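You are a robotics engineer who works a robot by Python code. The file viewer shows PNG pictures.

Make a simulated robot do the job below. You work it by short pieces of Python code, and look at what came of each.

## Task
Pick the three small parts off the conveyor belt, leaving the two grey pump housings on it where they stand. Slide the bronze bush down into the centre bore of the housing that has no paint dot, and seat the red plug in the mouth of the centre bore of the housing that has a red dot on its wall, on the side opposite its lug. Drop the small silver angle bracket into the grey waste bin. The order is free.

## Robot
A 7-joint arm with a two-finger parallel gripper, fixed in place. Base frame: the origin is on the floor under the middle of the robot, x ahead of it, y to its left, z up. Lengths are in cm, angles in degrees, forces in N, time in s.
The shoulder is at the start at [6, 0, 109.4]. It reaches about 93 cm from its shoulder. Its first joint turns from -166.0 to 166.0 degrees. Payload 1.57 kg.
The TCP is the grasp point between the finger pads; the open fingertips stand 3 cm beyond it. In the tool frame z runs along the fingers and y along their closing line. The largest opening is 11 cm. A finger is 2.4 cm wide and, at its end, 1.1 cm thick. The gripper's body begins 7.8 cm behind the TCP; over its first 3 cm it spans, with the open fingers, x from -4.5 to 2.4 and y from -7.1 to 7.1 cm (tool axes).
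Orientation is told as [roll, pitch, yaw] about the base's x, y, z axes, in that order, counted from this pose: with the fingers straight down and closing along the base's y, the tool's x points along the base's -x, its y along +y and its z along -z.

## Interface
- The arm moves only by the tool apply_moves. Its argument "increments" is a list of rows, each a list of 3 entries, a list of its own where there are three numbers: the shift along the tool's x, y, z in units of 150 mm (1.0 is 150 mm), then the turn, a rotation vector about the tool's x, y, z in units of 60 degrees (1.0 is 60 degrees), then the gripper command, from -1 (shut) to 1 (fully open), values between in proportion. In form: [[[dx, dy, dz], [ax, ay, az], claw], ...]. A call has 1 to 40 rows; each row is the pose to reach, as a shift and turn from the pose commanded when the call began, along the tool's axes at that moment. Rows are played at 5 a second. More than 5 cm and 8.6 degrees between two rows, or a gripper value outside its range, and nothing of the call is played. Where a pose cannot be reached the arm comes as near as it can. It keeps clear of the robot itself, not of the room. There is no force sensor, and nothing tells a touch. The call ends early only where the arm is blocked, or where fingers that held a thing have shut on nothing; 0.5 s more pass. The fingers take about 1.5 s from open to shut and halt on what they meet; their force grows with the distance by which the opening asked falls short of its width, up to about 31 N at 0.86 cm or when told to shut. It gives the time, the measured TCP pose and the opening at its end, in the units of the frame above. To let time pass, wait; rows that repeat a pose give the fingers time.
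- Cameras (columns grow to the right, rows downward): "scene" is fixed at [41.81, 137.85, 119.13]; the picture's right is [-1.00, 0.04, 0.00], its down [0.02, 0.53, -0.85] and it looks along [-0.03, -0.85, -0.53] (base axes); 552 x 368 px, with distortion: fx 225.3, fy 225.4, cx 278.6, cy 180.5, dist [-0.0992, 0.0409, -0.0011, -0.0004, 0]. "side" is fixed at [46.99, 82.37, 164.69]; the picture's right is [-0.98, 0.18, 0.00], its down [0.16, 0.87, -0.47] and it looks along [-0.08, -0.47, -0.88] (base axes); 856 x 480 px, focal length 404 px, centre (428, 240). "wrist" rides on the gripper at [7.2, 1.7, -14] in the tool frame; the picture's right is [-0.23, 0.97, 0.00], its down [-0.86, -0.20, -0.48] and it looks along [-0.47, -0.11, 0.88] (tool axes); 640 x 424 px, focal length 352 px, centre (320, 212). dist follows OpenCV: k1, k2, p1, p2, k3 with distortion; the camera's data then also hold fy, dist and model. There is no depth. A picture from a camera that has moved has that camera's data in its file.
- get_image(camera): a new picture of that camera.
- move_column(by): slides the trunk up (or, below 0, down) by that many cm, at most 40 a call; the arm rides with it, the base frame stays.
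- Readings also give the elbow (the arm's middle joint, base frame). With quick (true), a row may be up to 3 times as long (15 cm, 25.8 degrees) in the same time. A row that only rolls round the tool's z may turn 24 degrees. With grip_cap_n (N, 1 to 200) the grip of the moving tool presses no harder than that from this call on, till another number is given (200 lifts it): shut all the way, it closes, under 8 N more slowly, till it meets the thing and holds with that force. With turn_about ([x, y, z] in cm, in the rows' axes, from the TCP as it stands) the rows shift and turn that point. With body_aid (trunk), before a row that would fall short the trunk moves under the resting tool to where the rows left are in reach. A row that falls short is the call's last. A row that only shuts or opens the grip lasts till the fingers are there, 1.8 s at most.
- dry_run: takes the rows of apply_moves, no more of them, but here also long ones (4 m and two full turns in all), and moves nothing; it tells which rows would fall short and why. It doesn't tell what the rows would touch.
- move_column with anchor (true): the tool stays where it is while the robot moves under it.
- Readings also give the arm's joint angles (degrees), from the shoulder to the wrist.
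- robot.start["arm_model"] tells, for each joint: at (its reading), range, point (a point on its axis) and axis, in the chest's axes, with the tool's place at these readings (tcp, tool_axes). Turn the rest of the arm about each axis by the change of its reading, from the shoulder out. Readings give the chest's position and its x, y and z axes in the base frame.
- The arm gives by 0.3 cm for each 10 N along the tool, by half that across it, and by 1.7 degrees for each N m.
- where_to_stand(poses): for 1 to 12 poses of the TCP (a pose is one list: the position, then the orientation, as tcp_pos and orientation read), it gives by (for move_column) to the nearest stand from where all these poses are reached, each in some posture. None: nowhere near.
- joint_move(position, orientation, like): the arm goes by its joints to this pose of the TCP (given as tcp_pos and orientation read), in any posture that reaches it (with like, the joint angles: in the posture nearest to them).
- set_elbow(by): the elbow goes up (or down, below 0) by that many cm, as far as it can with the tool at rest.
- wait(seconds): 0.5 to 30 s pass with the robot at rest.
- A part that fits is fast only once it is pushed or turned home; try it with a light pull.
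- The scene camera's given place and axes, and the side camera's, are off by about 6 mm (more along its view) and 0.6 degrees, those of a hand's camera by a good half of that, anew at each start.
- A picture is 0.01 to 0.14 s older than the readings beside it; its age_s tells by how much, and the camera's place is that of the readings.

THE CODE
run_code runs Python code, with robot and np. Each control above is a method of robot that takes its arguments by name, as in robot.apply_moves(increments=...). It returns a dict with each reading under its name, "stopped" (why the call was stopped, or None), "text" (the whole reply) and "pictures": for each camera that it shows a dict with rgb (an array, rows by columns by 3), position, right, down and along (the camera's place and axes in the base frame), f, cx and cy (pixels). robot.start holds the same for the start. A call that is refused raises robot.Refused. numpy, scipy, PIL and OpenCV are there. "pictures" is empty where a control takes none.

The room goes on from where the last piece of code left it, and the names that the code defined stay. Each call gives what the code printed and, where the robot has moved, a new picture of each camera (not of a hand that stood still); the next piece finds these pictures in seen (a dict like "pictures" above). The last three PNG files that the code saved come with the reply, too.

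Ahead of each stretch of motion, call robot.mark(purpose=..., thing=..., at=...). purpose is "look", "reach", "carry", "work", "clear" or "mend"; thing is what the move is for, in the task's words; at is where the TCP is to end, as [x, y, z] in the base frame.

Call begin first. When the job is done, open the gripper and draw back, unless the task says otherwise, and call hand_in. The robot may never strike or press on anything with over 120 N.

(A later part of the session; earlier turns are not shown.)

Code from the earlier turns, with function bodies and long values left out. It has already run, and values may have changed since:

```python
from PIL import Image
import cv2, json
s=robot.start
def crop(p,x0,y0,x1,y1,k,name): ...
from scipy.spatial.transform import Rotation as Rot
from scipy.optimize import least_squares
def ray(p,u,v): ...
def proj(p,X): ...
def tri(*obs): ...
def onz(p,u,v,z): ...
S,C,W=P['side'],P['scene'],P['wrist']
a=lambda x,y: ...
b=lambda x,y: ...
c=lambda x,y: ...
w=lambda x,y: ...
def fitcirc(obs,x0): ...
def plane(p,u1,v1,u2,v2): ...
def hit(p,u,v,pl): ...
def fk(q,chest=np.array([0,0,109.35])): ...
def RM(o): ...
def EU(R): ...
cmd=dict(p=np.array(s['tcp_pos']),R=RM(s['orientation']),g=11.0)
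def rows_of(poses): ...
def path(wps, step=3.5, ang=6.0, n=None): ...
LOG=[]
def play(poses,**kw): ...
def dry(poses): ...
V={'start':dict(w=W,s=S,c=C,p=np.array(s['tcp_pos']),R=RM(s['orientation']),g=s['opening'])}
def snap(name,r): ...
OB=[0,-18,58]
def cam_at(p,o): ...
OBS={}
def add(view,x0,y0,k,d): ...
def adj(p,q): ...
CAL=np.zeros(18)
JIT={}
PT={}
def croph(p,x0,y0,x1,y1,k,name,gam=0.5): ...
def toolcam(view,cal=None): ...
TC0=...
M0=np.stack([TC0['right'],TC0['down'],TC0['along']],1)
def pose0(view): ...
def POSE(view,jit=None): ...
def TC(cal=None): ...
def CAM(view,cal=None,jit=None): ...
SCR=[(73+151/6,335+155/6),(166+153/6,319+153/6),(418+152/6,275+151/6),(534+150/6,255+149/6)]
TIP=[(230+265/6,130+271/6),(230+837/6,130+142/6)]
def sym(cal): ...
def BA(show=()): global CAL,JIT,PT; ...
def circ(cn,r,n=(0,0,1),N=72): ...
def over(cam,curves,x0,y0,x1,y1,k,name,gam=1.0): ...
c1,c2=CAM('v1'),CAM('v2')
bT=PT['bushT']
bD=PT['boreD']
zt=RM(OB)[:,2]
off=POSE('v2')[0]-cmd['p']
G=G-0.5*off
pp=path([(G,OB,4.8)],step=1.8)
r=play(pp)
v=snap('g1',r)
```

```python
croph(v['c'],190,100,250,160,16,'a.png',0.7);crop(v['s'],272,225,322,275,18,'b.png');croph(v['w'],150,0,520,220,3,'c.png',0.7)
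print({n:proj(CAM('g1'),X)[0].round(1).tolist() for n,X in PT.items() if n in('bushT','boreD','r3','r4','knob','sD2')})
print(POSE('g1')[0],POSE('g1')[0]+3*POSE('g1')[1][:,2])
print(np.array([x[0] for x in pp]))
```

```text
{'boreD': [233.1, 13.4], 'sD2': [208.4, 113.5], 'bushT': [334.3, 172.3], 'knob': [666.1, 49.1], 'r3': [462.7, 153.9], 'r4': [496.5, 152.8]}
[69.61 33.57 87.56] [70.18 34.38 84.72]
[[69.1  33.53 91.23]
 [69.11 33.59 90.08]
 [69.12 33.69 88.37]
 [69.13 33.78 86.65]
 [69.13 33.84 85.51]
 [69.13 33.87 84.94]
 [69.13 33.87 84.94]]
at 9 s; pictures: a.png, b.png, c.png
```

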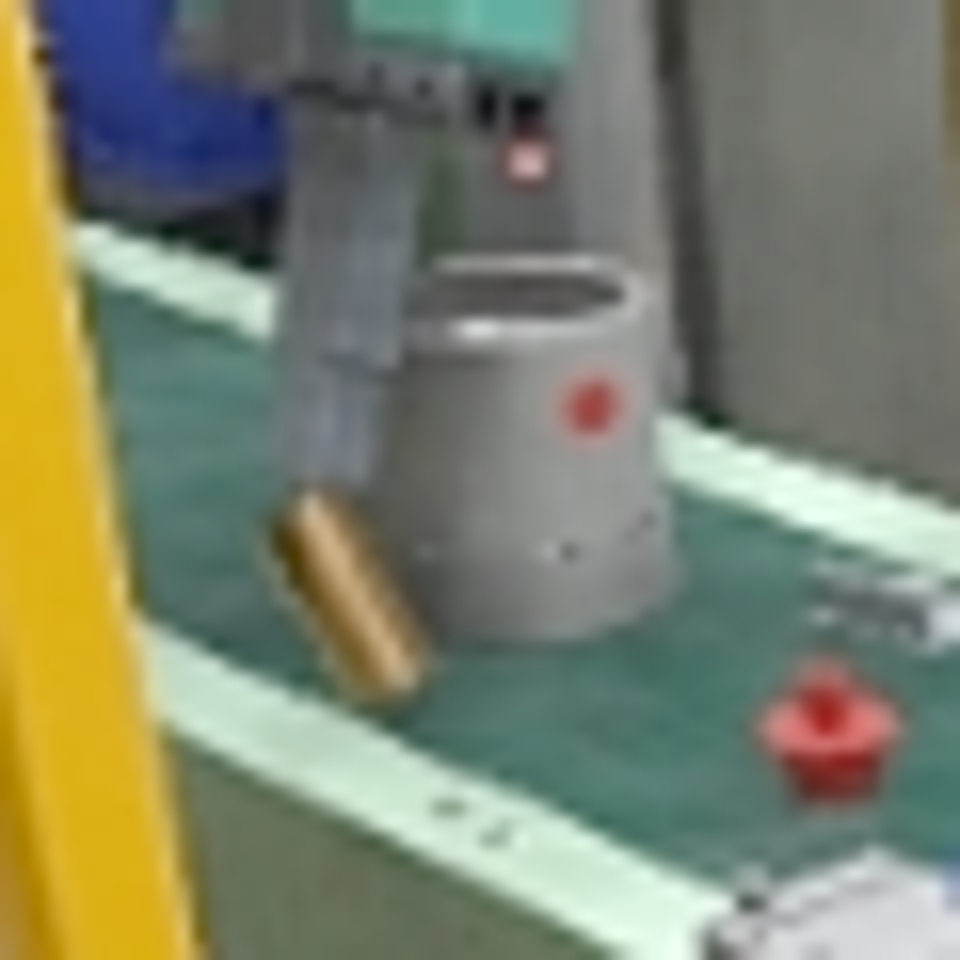

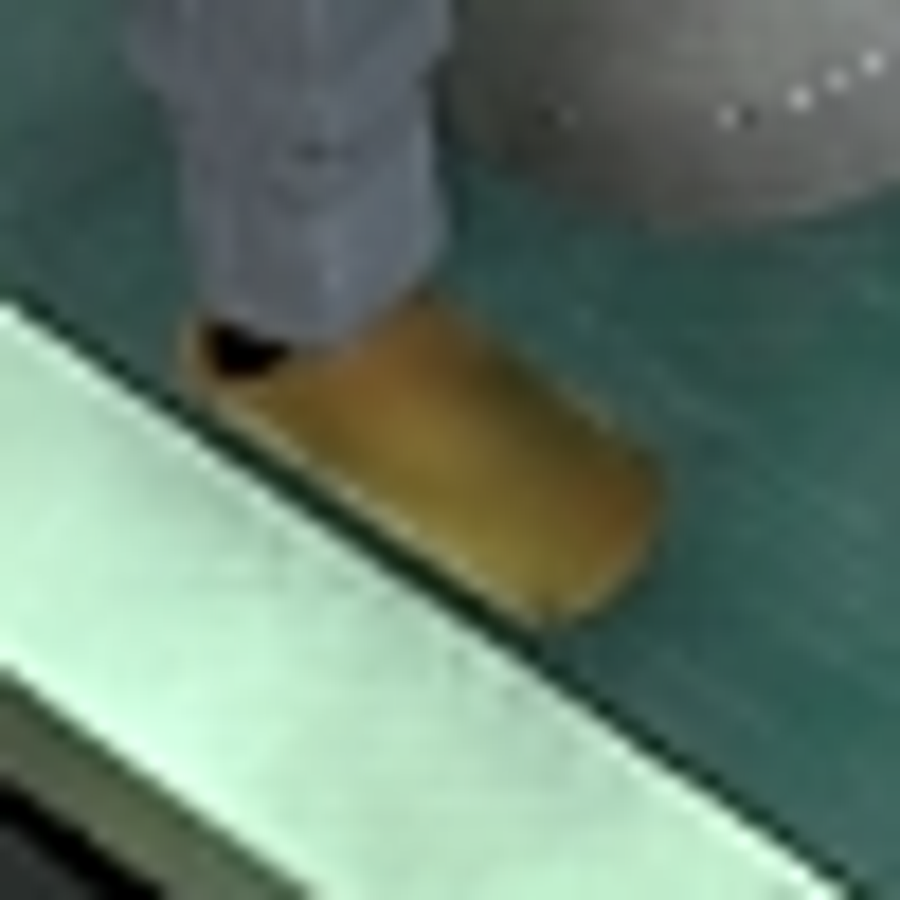

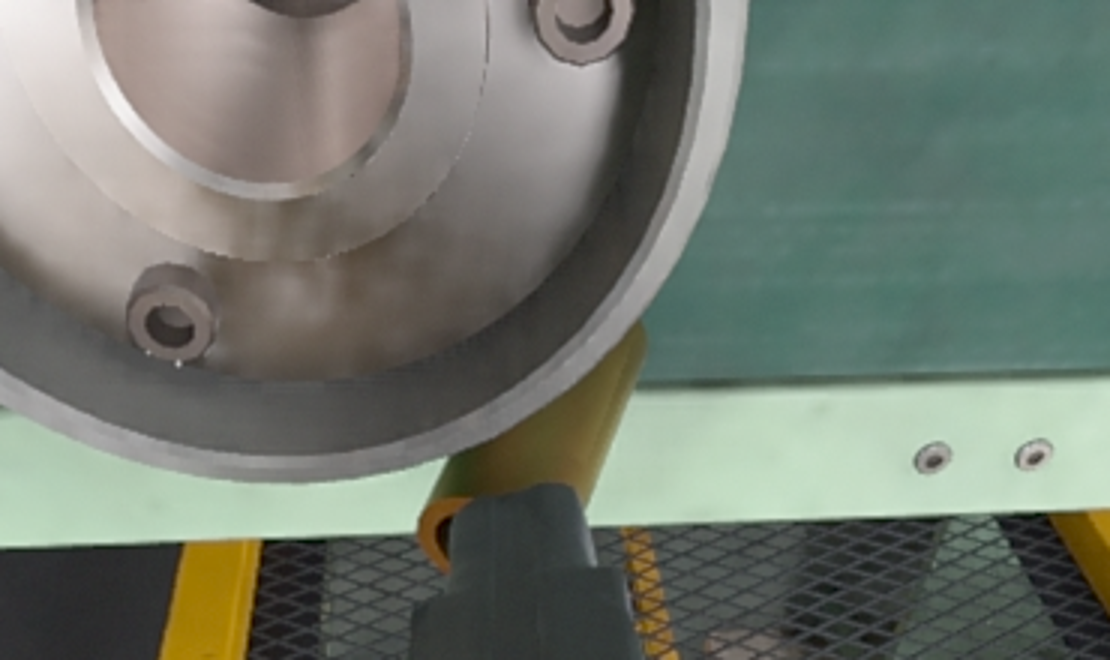

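```python
def pts(cam,x0,y0,k,L): return [(cam,x0+x/k,y0+y/k) for x,y in L]
def fitcyl(edge,top,bot,x0,r=1.35,Lh=5.8,freeL=False):
    def res(q):
        cn=q[:3];n=np.array([q[3],q[4],1.]);n/=np.linalg.norm(n);o_=[];L_=q[5]
        for p,u,v_ in edge:
            o,d=ray(p,u,v_);m=np.cross(d,n);m/=np.linalg.norm(m);o_.append((abs((cn-o)@m)-r)*p['f']/np.linalg.norm(cn-o))
        for Ls,sg in((top,1),(bot,-1)):
            for p,u,v_ in Ls:
                e=cn+sg*n*L_/2;pr=proj(p,circ(e,r,n,720));o_.append(np.min(np.linalg.norm(pr-[u,v_],axis=1)))
        o_.append((L_-Lh)/(1 if freeL else .05))
        return np.array(o_)
    f=least_squares(res,list(x0)+[Lh],diff_step=1e-4,x_scale=[1,1,1,.2,.2,1]);q=f.x;n=np.array([q[3],q[4],1.]);n/=np.linalg.norm(n)
    print('centre',q[:3],'axis',n,'tilt',np.degrees(np.arccos(n[2])),'az',np.degrees(np.arctan2(n[1],n[0])),'L',q[5],'res',f.fun)
    return q[:3],n,q[5]
cg=CAM('g1');cS=dict(CAM('S'),rgb=v['s']['rgb']);cC=dict(CAM('C'),rgb=v['c']['rgb'])
edge=pts(cg,220,80,5,[(400,362),(352,460),(727,190),(627,445)])+pts(cS,272,225,18,[(430,285),(650,450),(200,400),(530,620)])+pts(cC,190,100,16,[(265,540),(360,700),(350,500),(435,660)])
top=pts(cg,220,80,5,[(347,490),(375,435),(420,428),(398,555)])+pts(cS,272,225,18,[(180,340)])
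bot=pts(cg,220,80,5,[(718,133),(727,170)])+pts(cS,272,225,18,[(665,490),(640,570),(570,625)])
cn,n,Lb=fitcyl(edge,top,bot,[69.5,34.3,81.7,.45,-.2])
lo=circ(cn-n*Lb/2,1.35,n);hi=circ(cn+n*Lb/2,1.35,n)
print('lowest',lo[lo[:,2].argmin()],'highest',hi[hi[:,2].argmax()])
pg,Rg=POSE('g1');print('highest in tool',Rg.T@(hi[hi[:,2].argmax()]-pg))
over(cg,[lo,hi],220,80,440,280,5,'a.png',.6);over(cS,[lo,hi],272,225,322,275,18,'b.png')
d=np.abs(v['s']['rgb'].astype(int)-S['rgb'].astype(int)).clip(0,85).astype(np.uint8)*3
crop(dict(rgb=d),240,150,560,420,3,'c.png')
```

```text
centre [69.7  34.49 81.66] axis [ 0.4  -0.15  0.91] tilt 25.022790410934373 az -20.81592245857446 L 5.808244627385276 res [-0.22 -0.36 -0.08  0.12  0.08  0.08  0.38 -0.18 -0.14 -0.54  0.27  0.23  0.27  0.24  0.2   0.3   0.65  0.23  0.27  0.07  0.38  0.48  0.16]
lowest [69.7  34.52 78.45] highest [69.71 34.52 84.86]
highest in tool [0.08 0.47 2.82]
at 9 s; pictures: a.png, b.png, c.png
```

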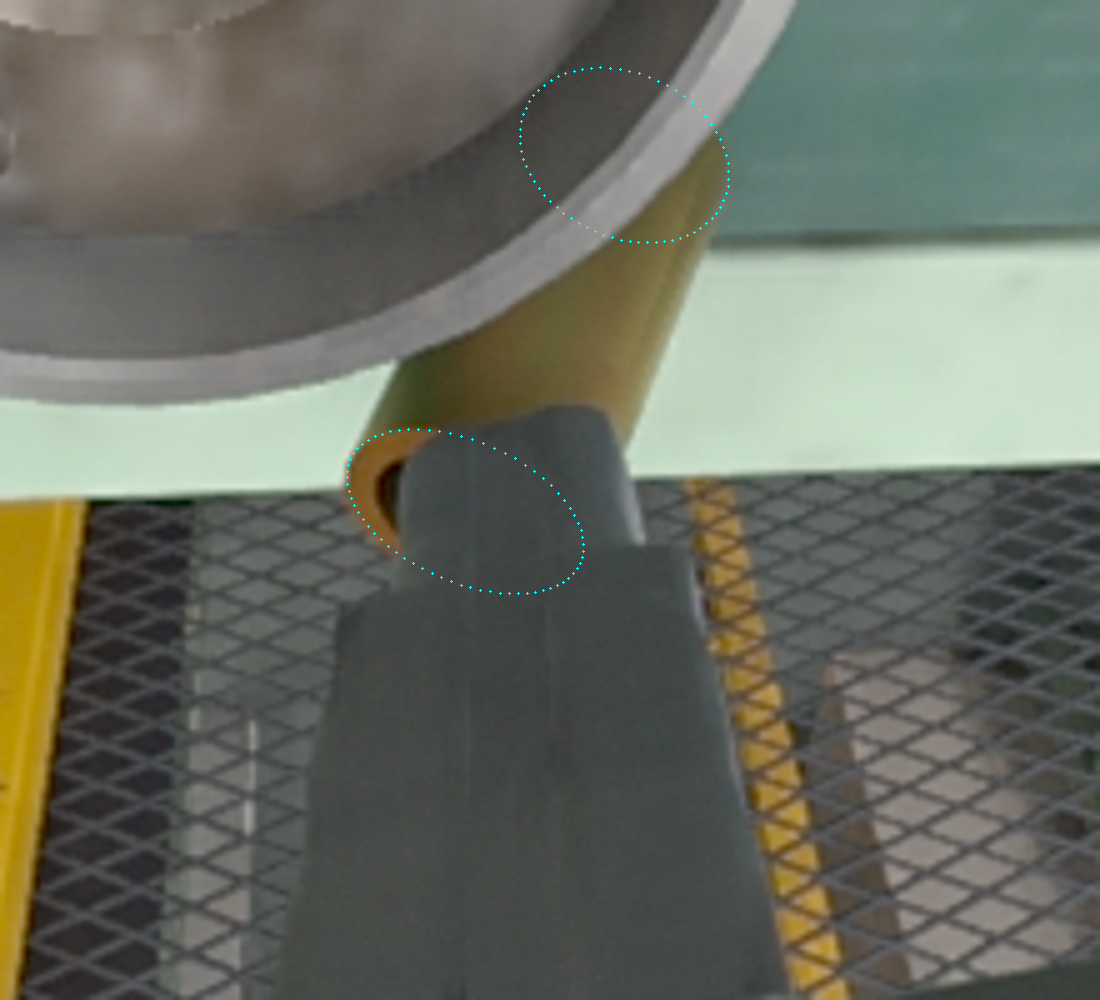

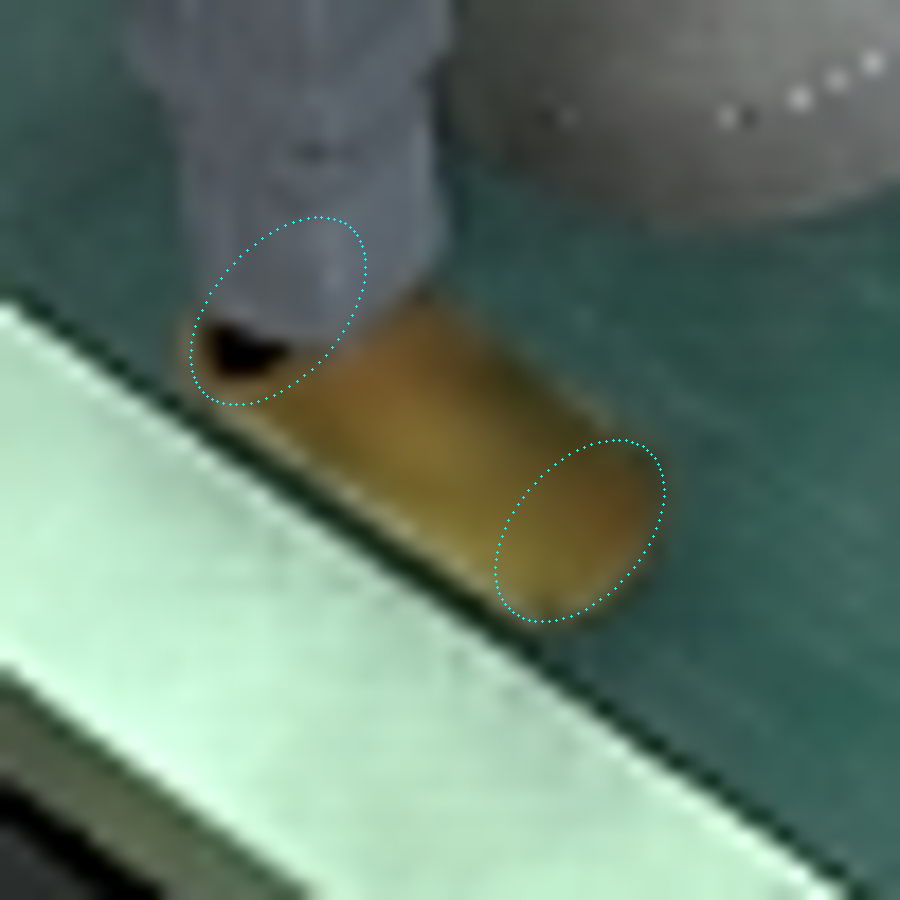

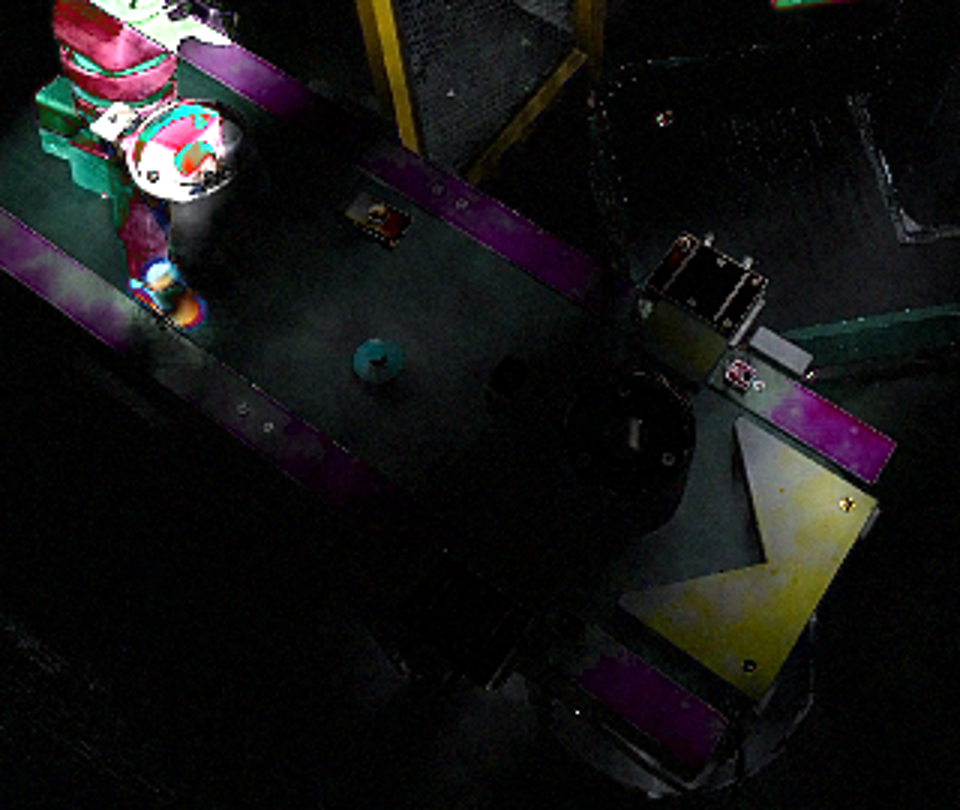

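```python
u=np.array([np.cos(np.radians(159)),np.sin(np.radians(159)),0])
p_a=cmd['p']+u*0.9+[0,0,1.7]
robot.mark(purpose='mend',thing='bronze bush',at=p_a.tolist())
r=play(path([(p_a,OB,0)],n=7))
v=snap('m1',r)
croph(v['w'],220,80,440,280,4,'a.png',0.6);crop(v['s'],272,225,322,275,14,'b.png');croph(v['c'],190,100,250,160,12,'c.png',0.7)
```

```text
time_s: 10.9
tcp_pos: [68.38, 34.07, 87.31]
orientation: [-0.1, -18.2, 58.0]
opening: 0.01
joint angles: [-23.2, 53.1, 33.6, 19.7, -18.9, 57.0, -17.3]
elbow: [31.88, 11.39, 117.19]
joints allow a turn about the tool's z of: [190.0, -160.0]
trunk travel left (down, up): [-51.3, 7.7]
chest position: [-0.06, 0.07, 110.58]
chest axes: [[1.0, 0.0004, 0.0009], [-0.0004, 1.0, 0.0004], [-0.0009, -0.0004, 1.0]]
stopped None | cmd [68.29 34.19 86.64] [  0. -18.  58.] rows 7
at 11 s; pictures: scene, wrist, side, a.png, b.png, c.png
```

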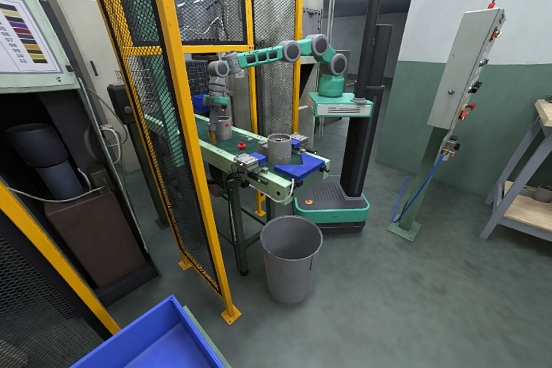

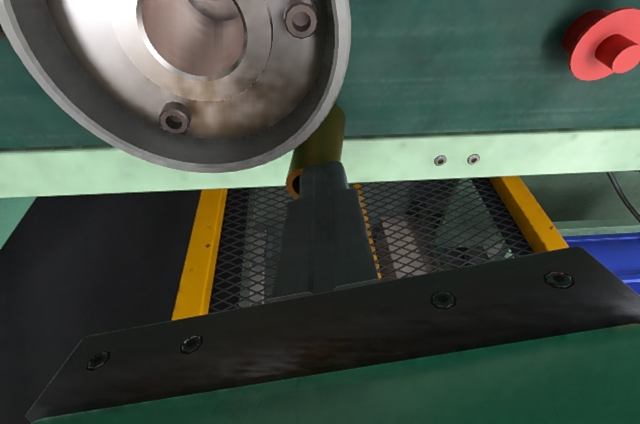

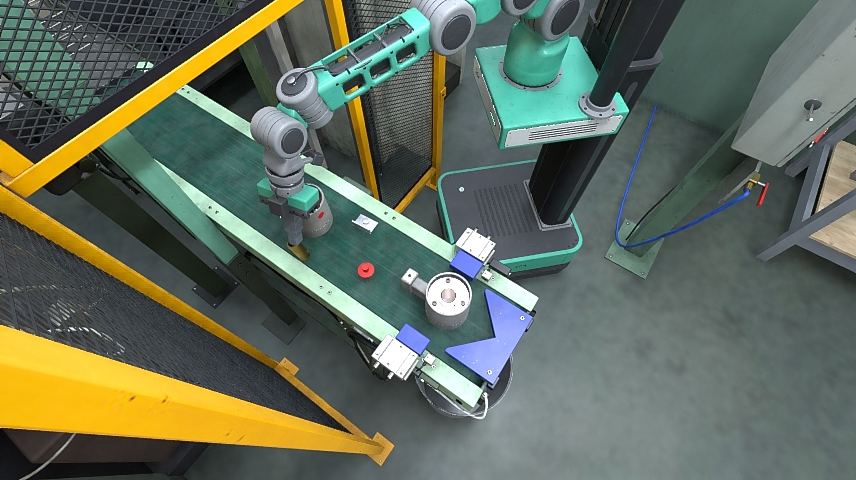

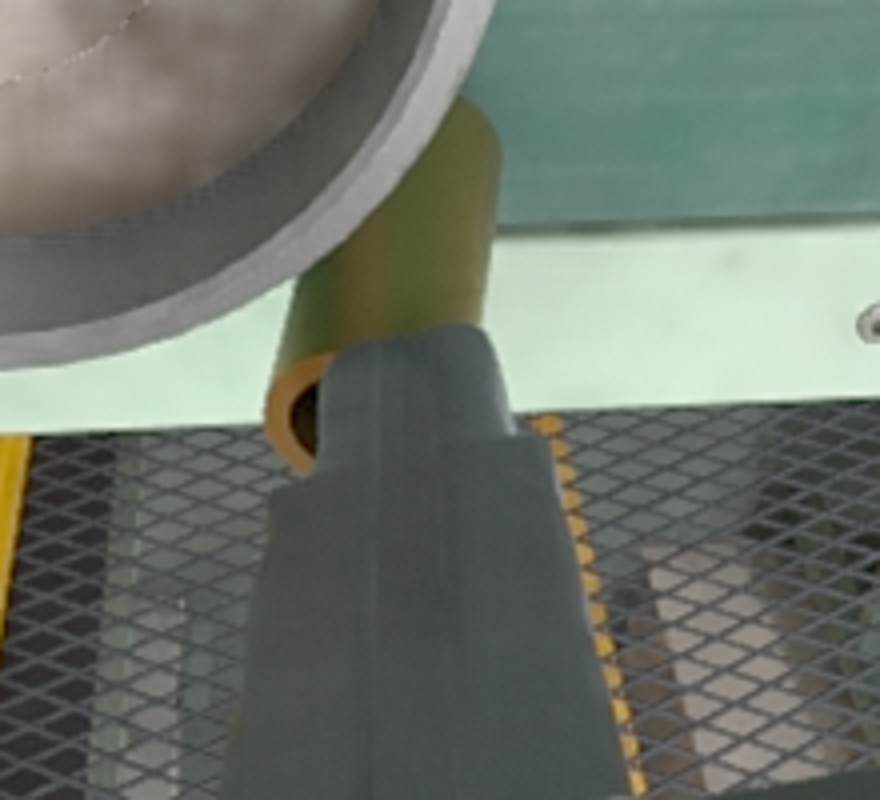

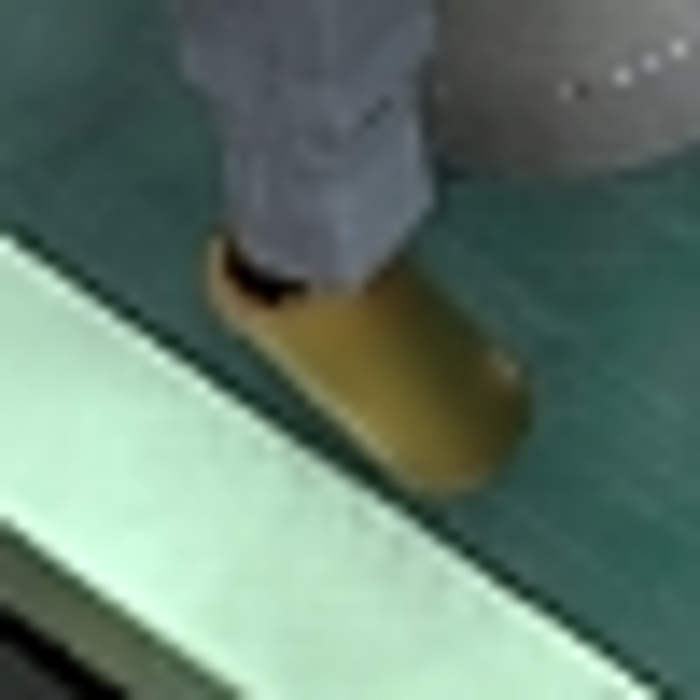

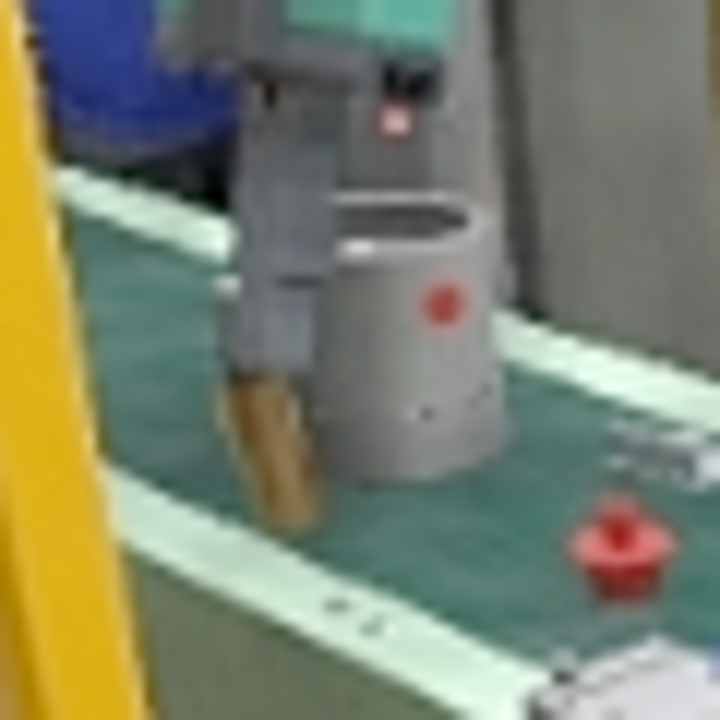

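```python
p_b=cmd['p']+u*0.9+[0,0,0.35];p_c=p_b+[0,0,2.4]
robot.mark(purpose='mend',thing='bronze bush',at=p_c.tolist())
R_=RM(OB);p0=cmd['p'].copy()
pp=[(p0+(p_b-p0)*t,R_,0) for t in (.2,.45,.75,1)]+[(p_b+[0,0,z],R_,g) for z,g in ((.4,0),(1.0,0),(1.6,0),(2.1,2),(2.4,7))]
r=play(pp)
v=snap('m2',r)
croph(v['w'],220,80,440,280,4,'a.png',0.6);crop(v['s'],272,225,322,275,14,'b.png');croph(v['c'],190,100,250,160,12,'c.png',0.7)
```

```text
time_s: 13.2
tcp_pos: [67.59, 34.57, 89.37]
orientation: [-0.1, -18.1, 57.9]
opening: 4.97
joint angles: [-23.8, 48.9, 35.0, 21.7, -18.9, 57.8, -16.6]
elbow: [31.34, 11.07, 118.85]
joints allow a turn about the tool's z of: [190.0, -160.0]
trunk travel left (down, up): [-51.3, 7.7]
chest position: [0.06, -0.04, 110.64]
chest axes: [[1.0, 0.0, -0.0001], [0.0, 1.0, -0.0001], [0.0001, 0.0001, 1.0]]
stopped None | cmd [67.45 34.52 89.39] [  0. -18.  58.] rows 9
at 13 s; pictures: scene, wrist, side, a.png, b.png, c.png
```

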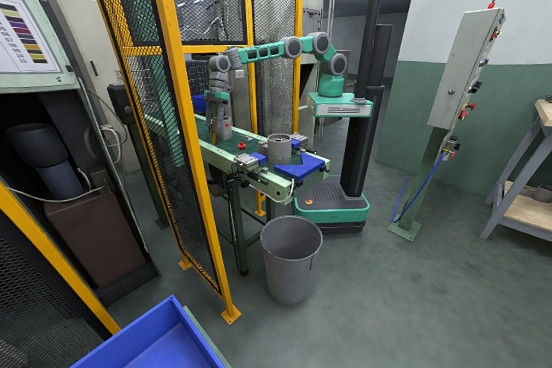

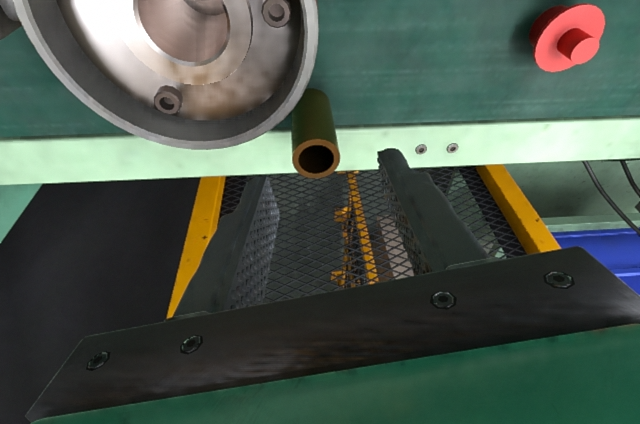

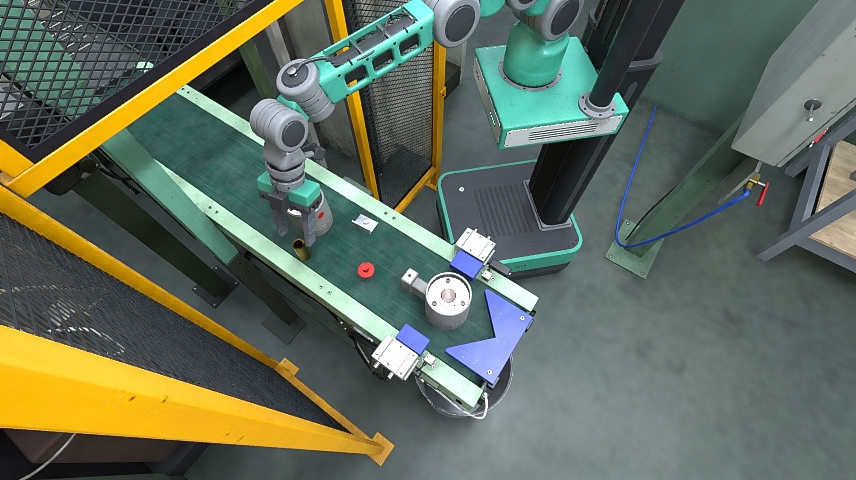

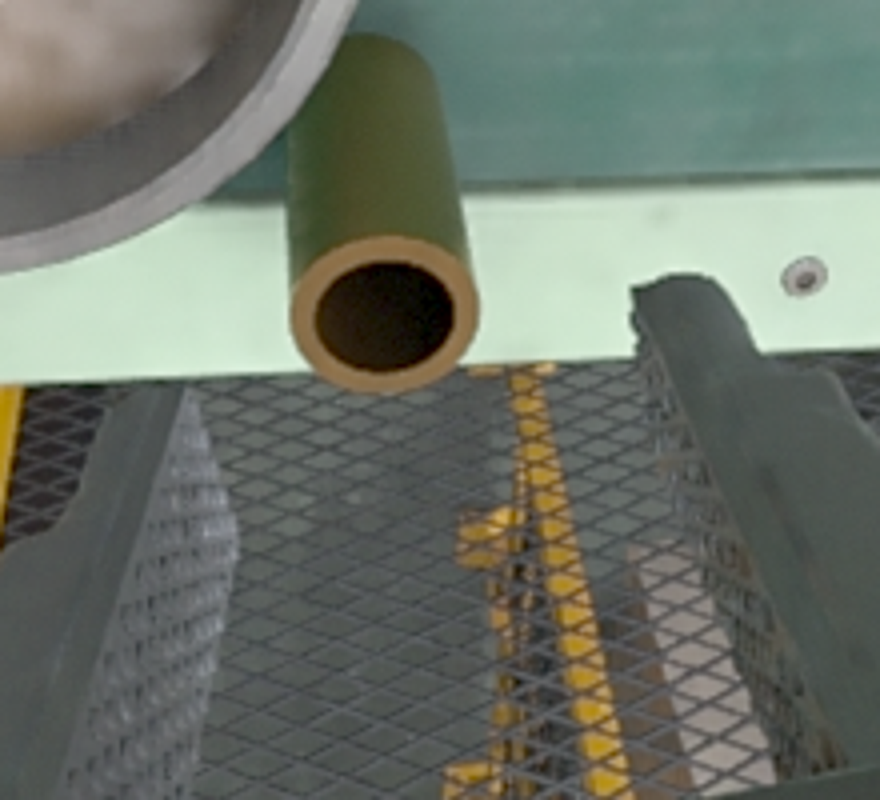

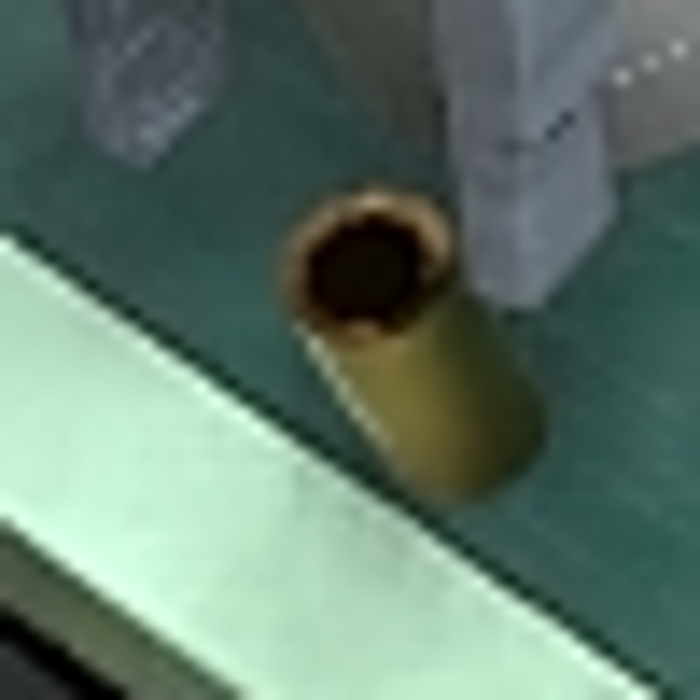

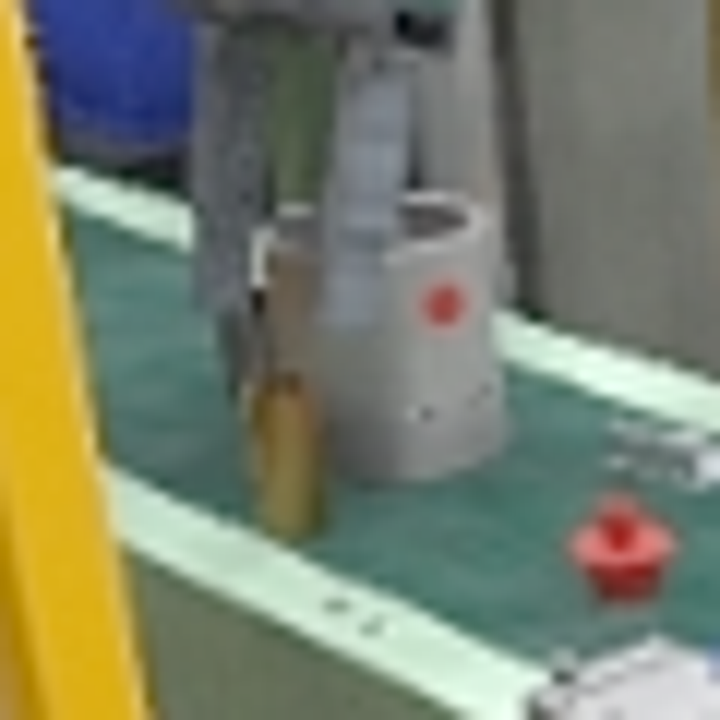

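```python
croph(V['m2']['w'],110,0,330,140,5,'a.png',0.8);crop(V['m2']['w'],400,0,640,180,5,'b.png')
cm=CAM('m2');cS=CAM('S')
print(tri((cm,220+385/4,80+315/4),(cS,272+367/14,225+270/14)),onz(cm,220+385/4,80+315/4,84.4))
print({n:proj(cm,X)[0].round(1).tolist() for n,X in PT.items() if n in('boreD','r3','r4','knob','sD2')})
```

```text
(array([68.44, 35.04, 84.3 ]), [0.02, 0.02]) [68.38 34.98 84.4 ]
{'boreD': [181.4, 17.7], 'sD2': [166.4, 105.6], 'knob': [589.3, 50.0], 'r3': [423.4, 150.0], 'r4': [455.0, 148.8]}
at 13 s; pictures: a.png, b.png
```

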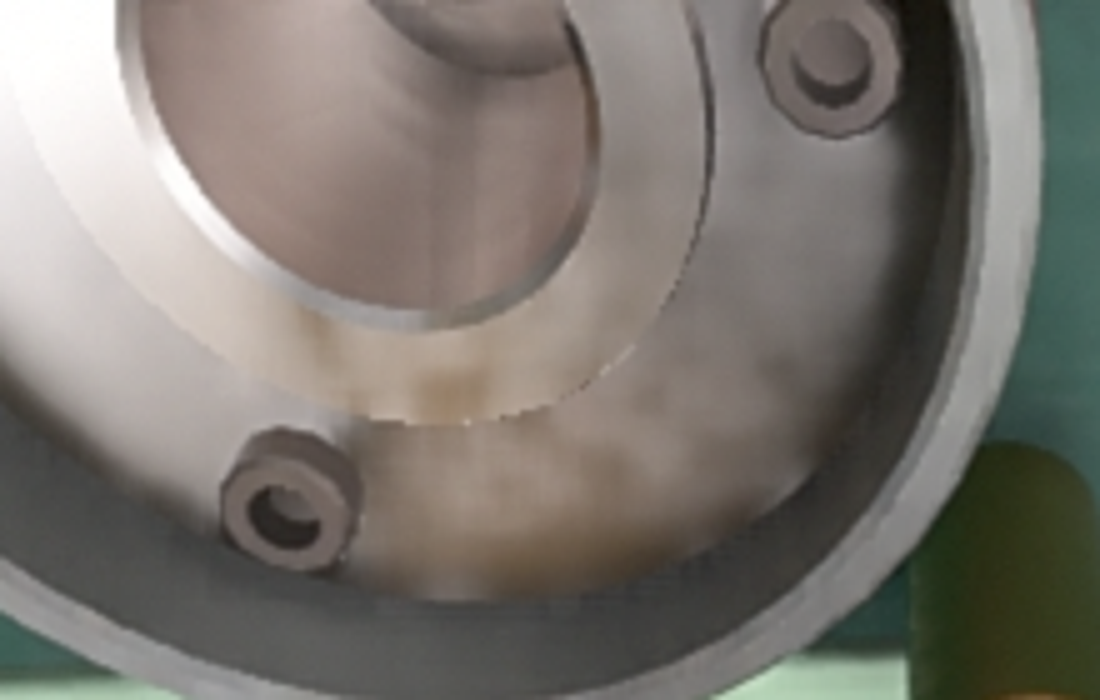

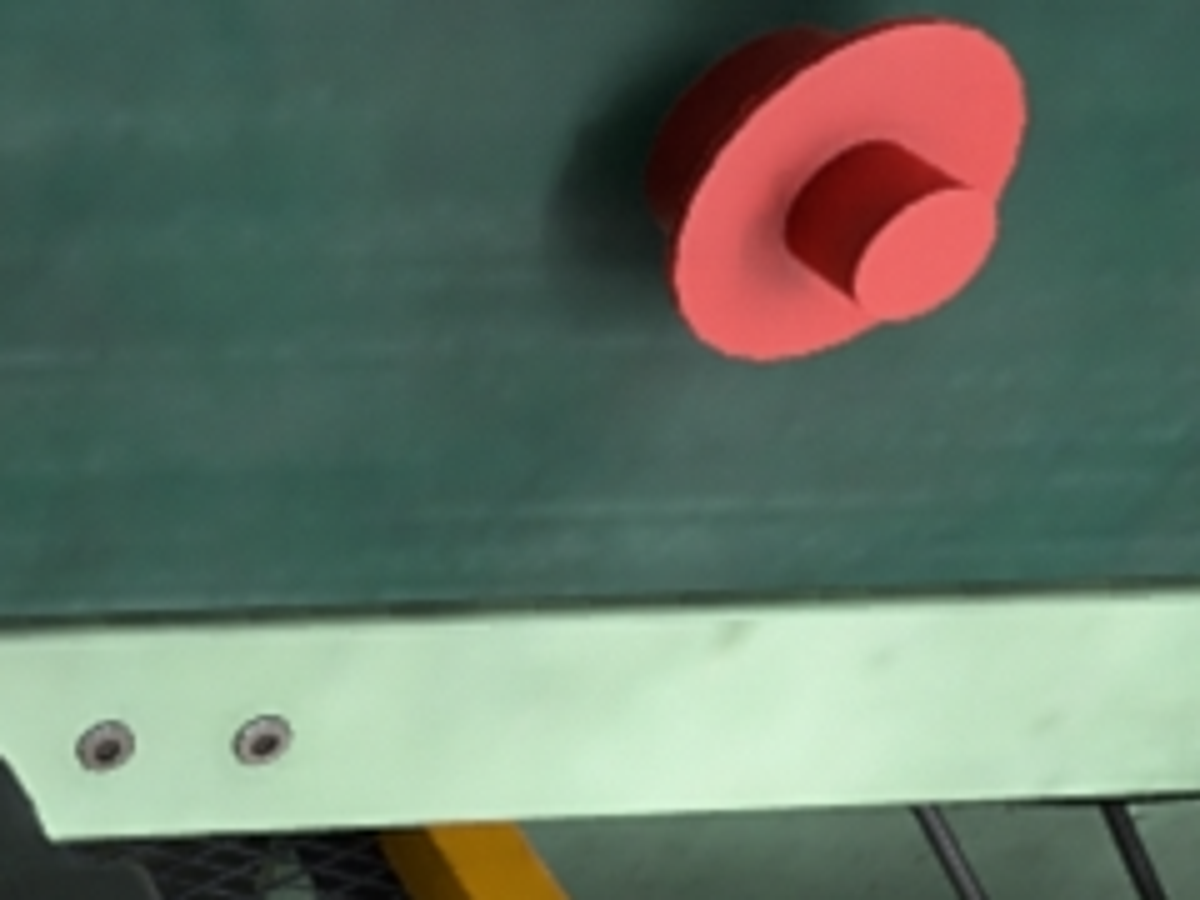

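```python
add('m2',400,0,5,dict(knob=(925,254),r3=(106,746),r4=(263,740)))
add('m2',220,80,4,dict(bush2=(385,315)));add('S',272,225,14,dict(bush2=(367,270)))
BA(['bush2','knob','boreP','boreD'])
b2=PT['bush2']
G=np.array([b2[0],b2[1],b2[2]-1.15])-1.75*zt
off=POSE('m2')[0]-cmd['p'];print(G,off)
G=G-0.5*off
robot.mark(purpose='reach',thing='bronze bush',at=G.tolist())
r=play(path([(G,OB,7)],n=8))
v=snap('g2',r)
croph(v['w'],200,80,460,300,4,'a.png',0.6)
```

```text
cal [-0.37 -0.22 -0.08  0.05  0.1   0.2  -0.2  -0.13  0.22  0.2  -0.14 -0.03  0.13 -0.21  0.08  0.49  0.2  -0.03] sd [0.03 0.15 0.29 0.18 0.17 0.11] rms 0.5254484383527762 sym [-0.12  0.39 -0.1  -0.25]
{'m2': array([-0.05, -0.  ,  0.09,  0.03,  0.01,  0.05]), 'start': array([ 0.  , -0.01, -0.  , -0.01, -0.  ,  0.  ]), 'v1': array([-0.04,  0.05, -0.04, -0.01,  0.04,  0.05]), 'v2': array([ 0.1 , -0.03, -0.05,  0.01, -0.03, -0.12])}
boreD [66.04 25.84 86.72] {'S': 0.5, 'v1': 0.3}
knob [54.54 42.34 81.78] {'S': 0.7, 'C': 0.3, 'v1': 0.5, 'v2': 0.3, 'm2': 0.2}
boreP [37.96 53.94 86.77] {'S': 0.3, 'start': 0.2, 'v1': 0.1}
bush2 [68.44 35.11 84.29] {'m2': 0.1, 'S': 0.3}
[68.15 34.65 84.8 ] [0.17 0.03 0.07]
time_s: 15.4
tcp_pos: [68.1, 34.52, 84.81]
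orientation: [-0.1, -18.1, 57.9]
opening: 6.99
joint angles: [-23.8, 54.5, 34.1, 20.5, -17.3, 54.6, -18.5]
elbow: [32.1, 11.68, 116.06]
joints allow a turn about the tool's z of: [190.0, -150.0]
trunk travel left (down, up): [-51.3, 7.7]
chest position: [0.05, -0.03, 110.64]
chest axes: [[1.0, 0.0, 0.0], [0.0, 1.0, -0.0002], [0.0, 0.0002, 1.0]]
stopped None | cmd [68.06 34.63 84.76] [  0. -18.  58.] rows 8
at 15 s; pictures: scene, wrist, side, a.png
```

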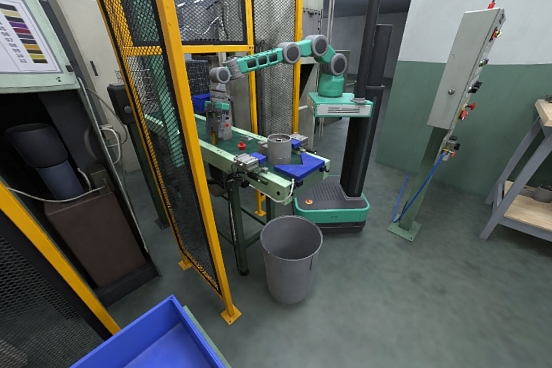

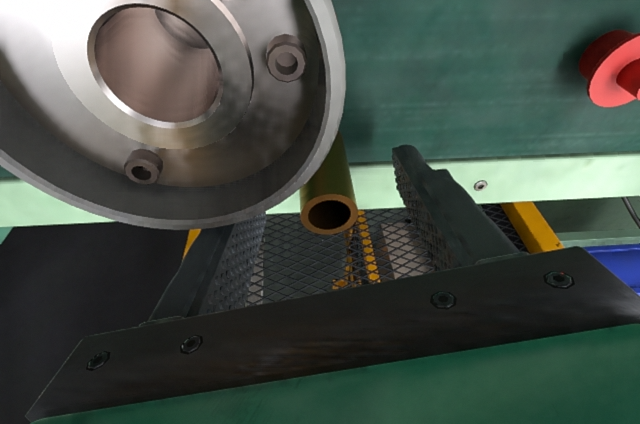

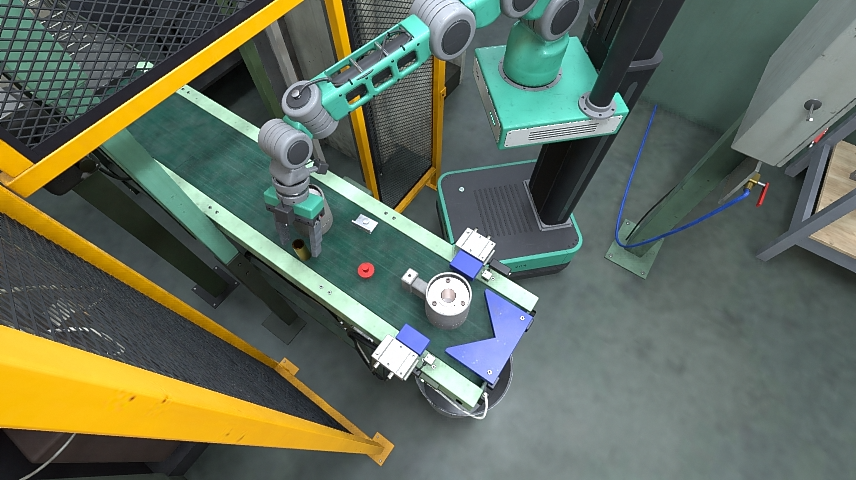

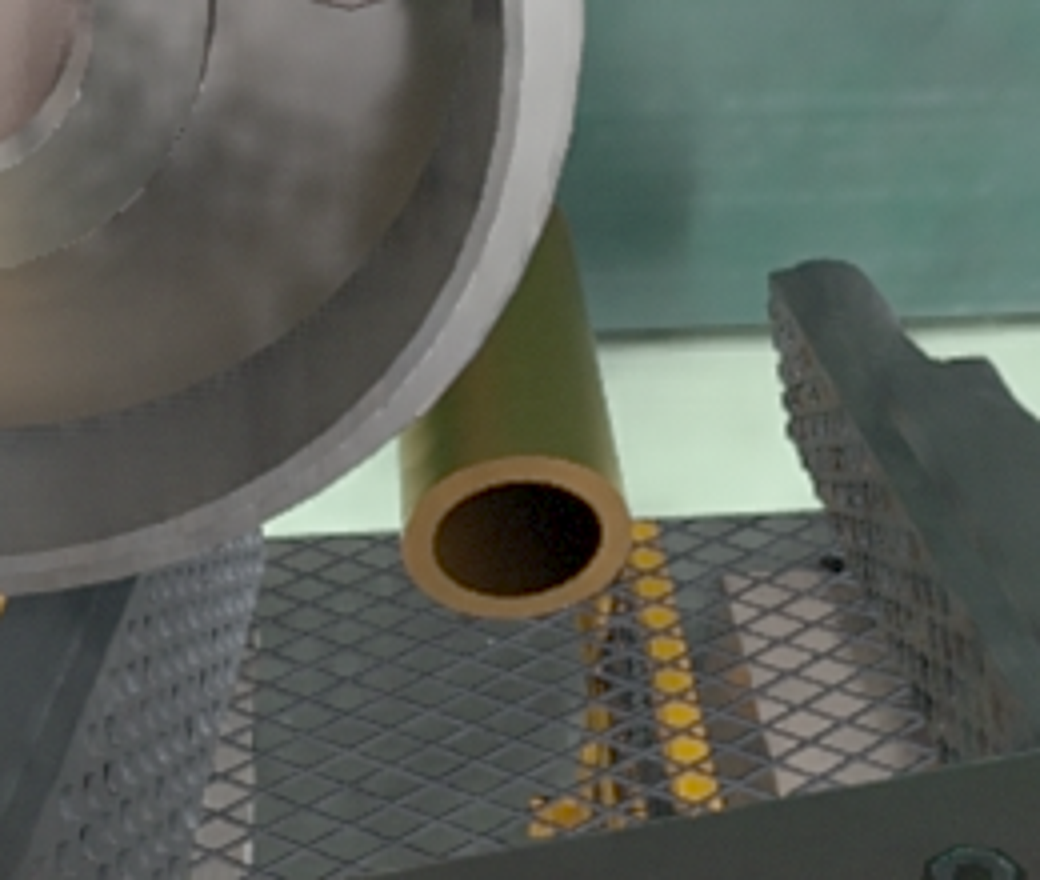

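```python
pg,Rg=POSE('g2');X=onz(CAM('g2'),200+517/4,80+538/4,b2[2]);print(X,Rg.T@(X-pg))
r=play([(cmd['p'],cmd['R'],0)])
v=snap('g3',r)
croph(v['w'],200,80,460,300,4,'a.png',0.6);croph(V['g2']['w'],60,0,330,200,4,'b.png',0.8)
```

```text
[68.41 35.06 84.29] [-0.5  -0.02  0.67]
time_s: 16.8
tcp_pos: [68.15, 34.53, 84.79]
orientation: [-0.1, -17.9, 57.8]
opening: 2.68
joint angles: [-23.8, 54.7, 33.9, 20.3, -17.3, 54.7, -18.5]
elbow: [31.99, 11.74, 116.13]
joints allow a turn about the tool's z of: [190.0, -150.0]
trunk travel left (down, up): [-51.3, 7.7]
chest position: [0.05, -0.04, 110.64]
chest axes: [[1.0, -0.0001, 0.0], [0.0001, 1.0, -0.0001], [0.0, 0.0001, 1.0]]
stopped None | cmd [68.06 34.63 84.76] [  0. -18.  58.] rows 1
at 17 s; pictures: scene, wrist, side, a.png, b.png
```

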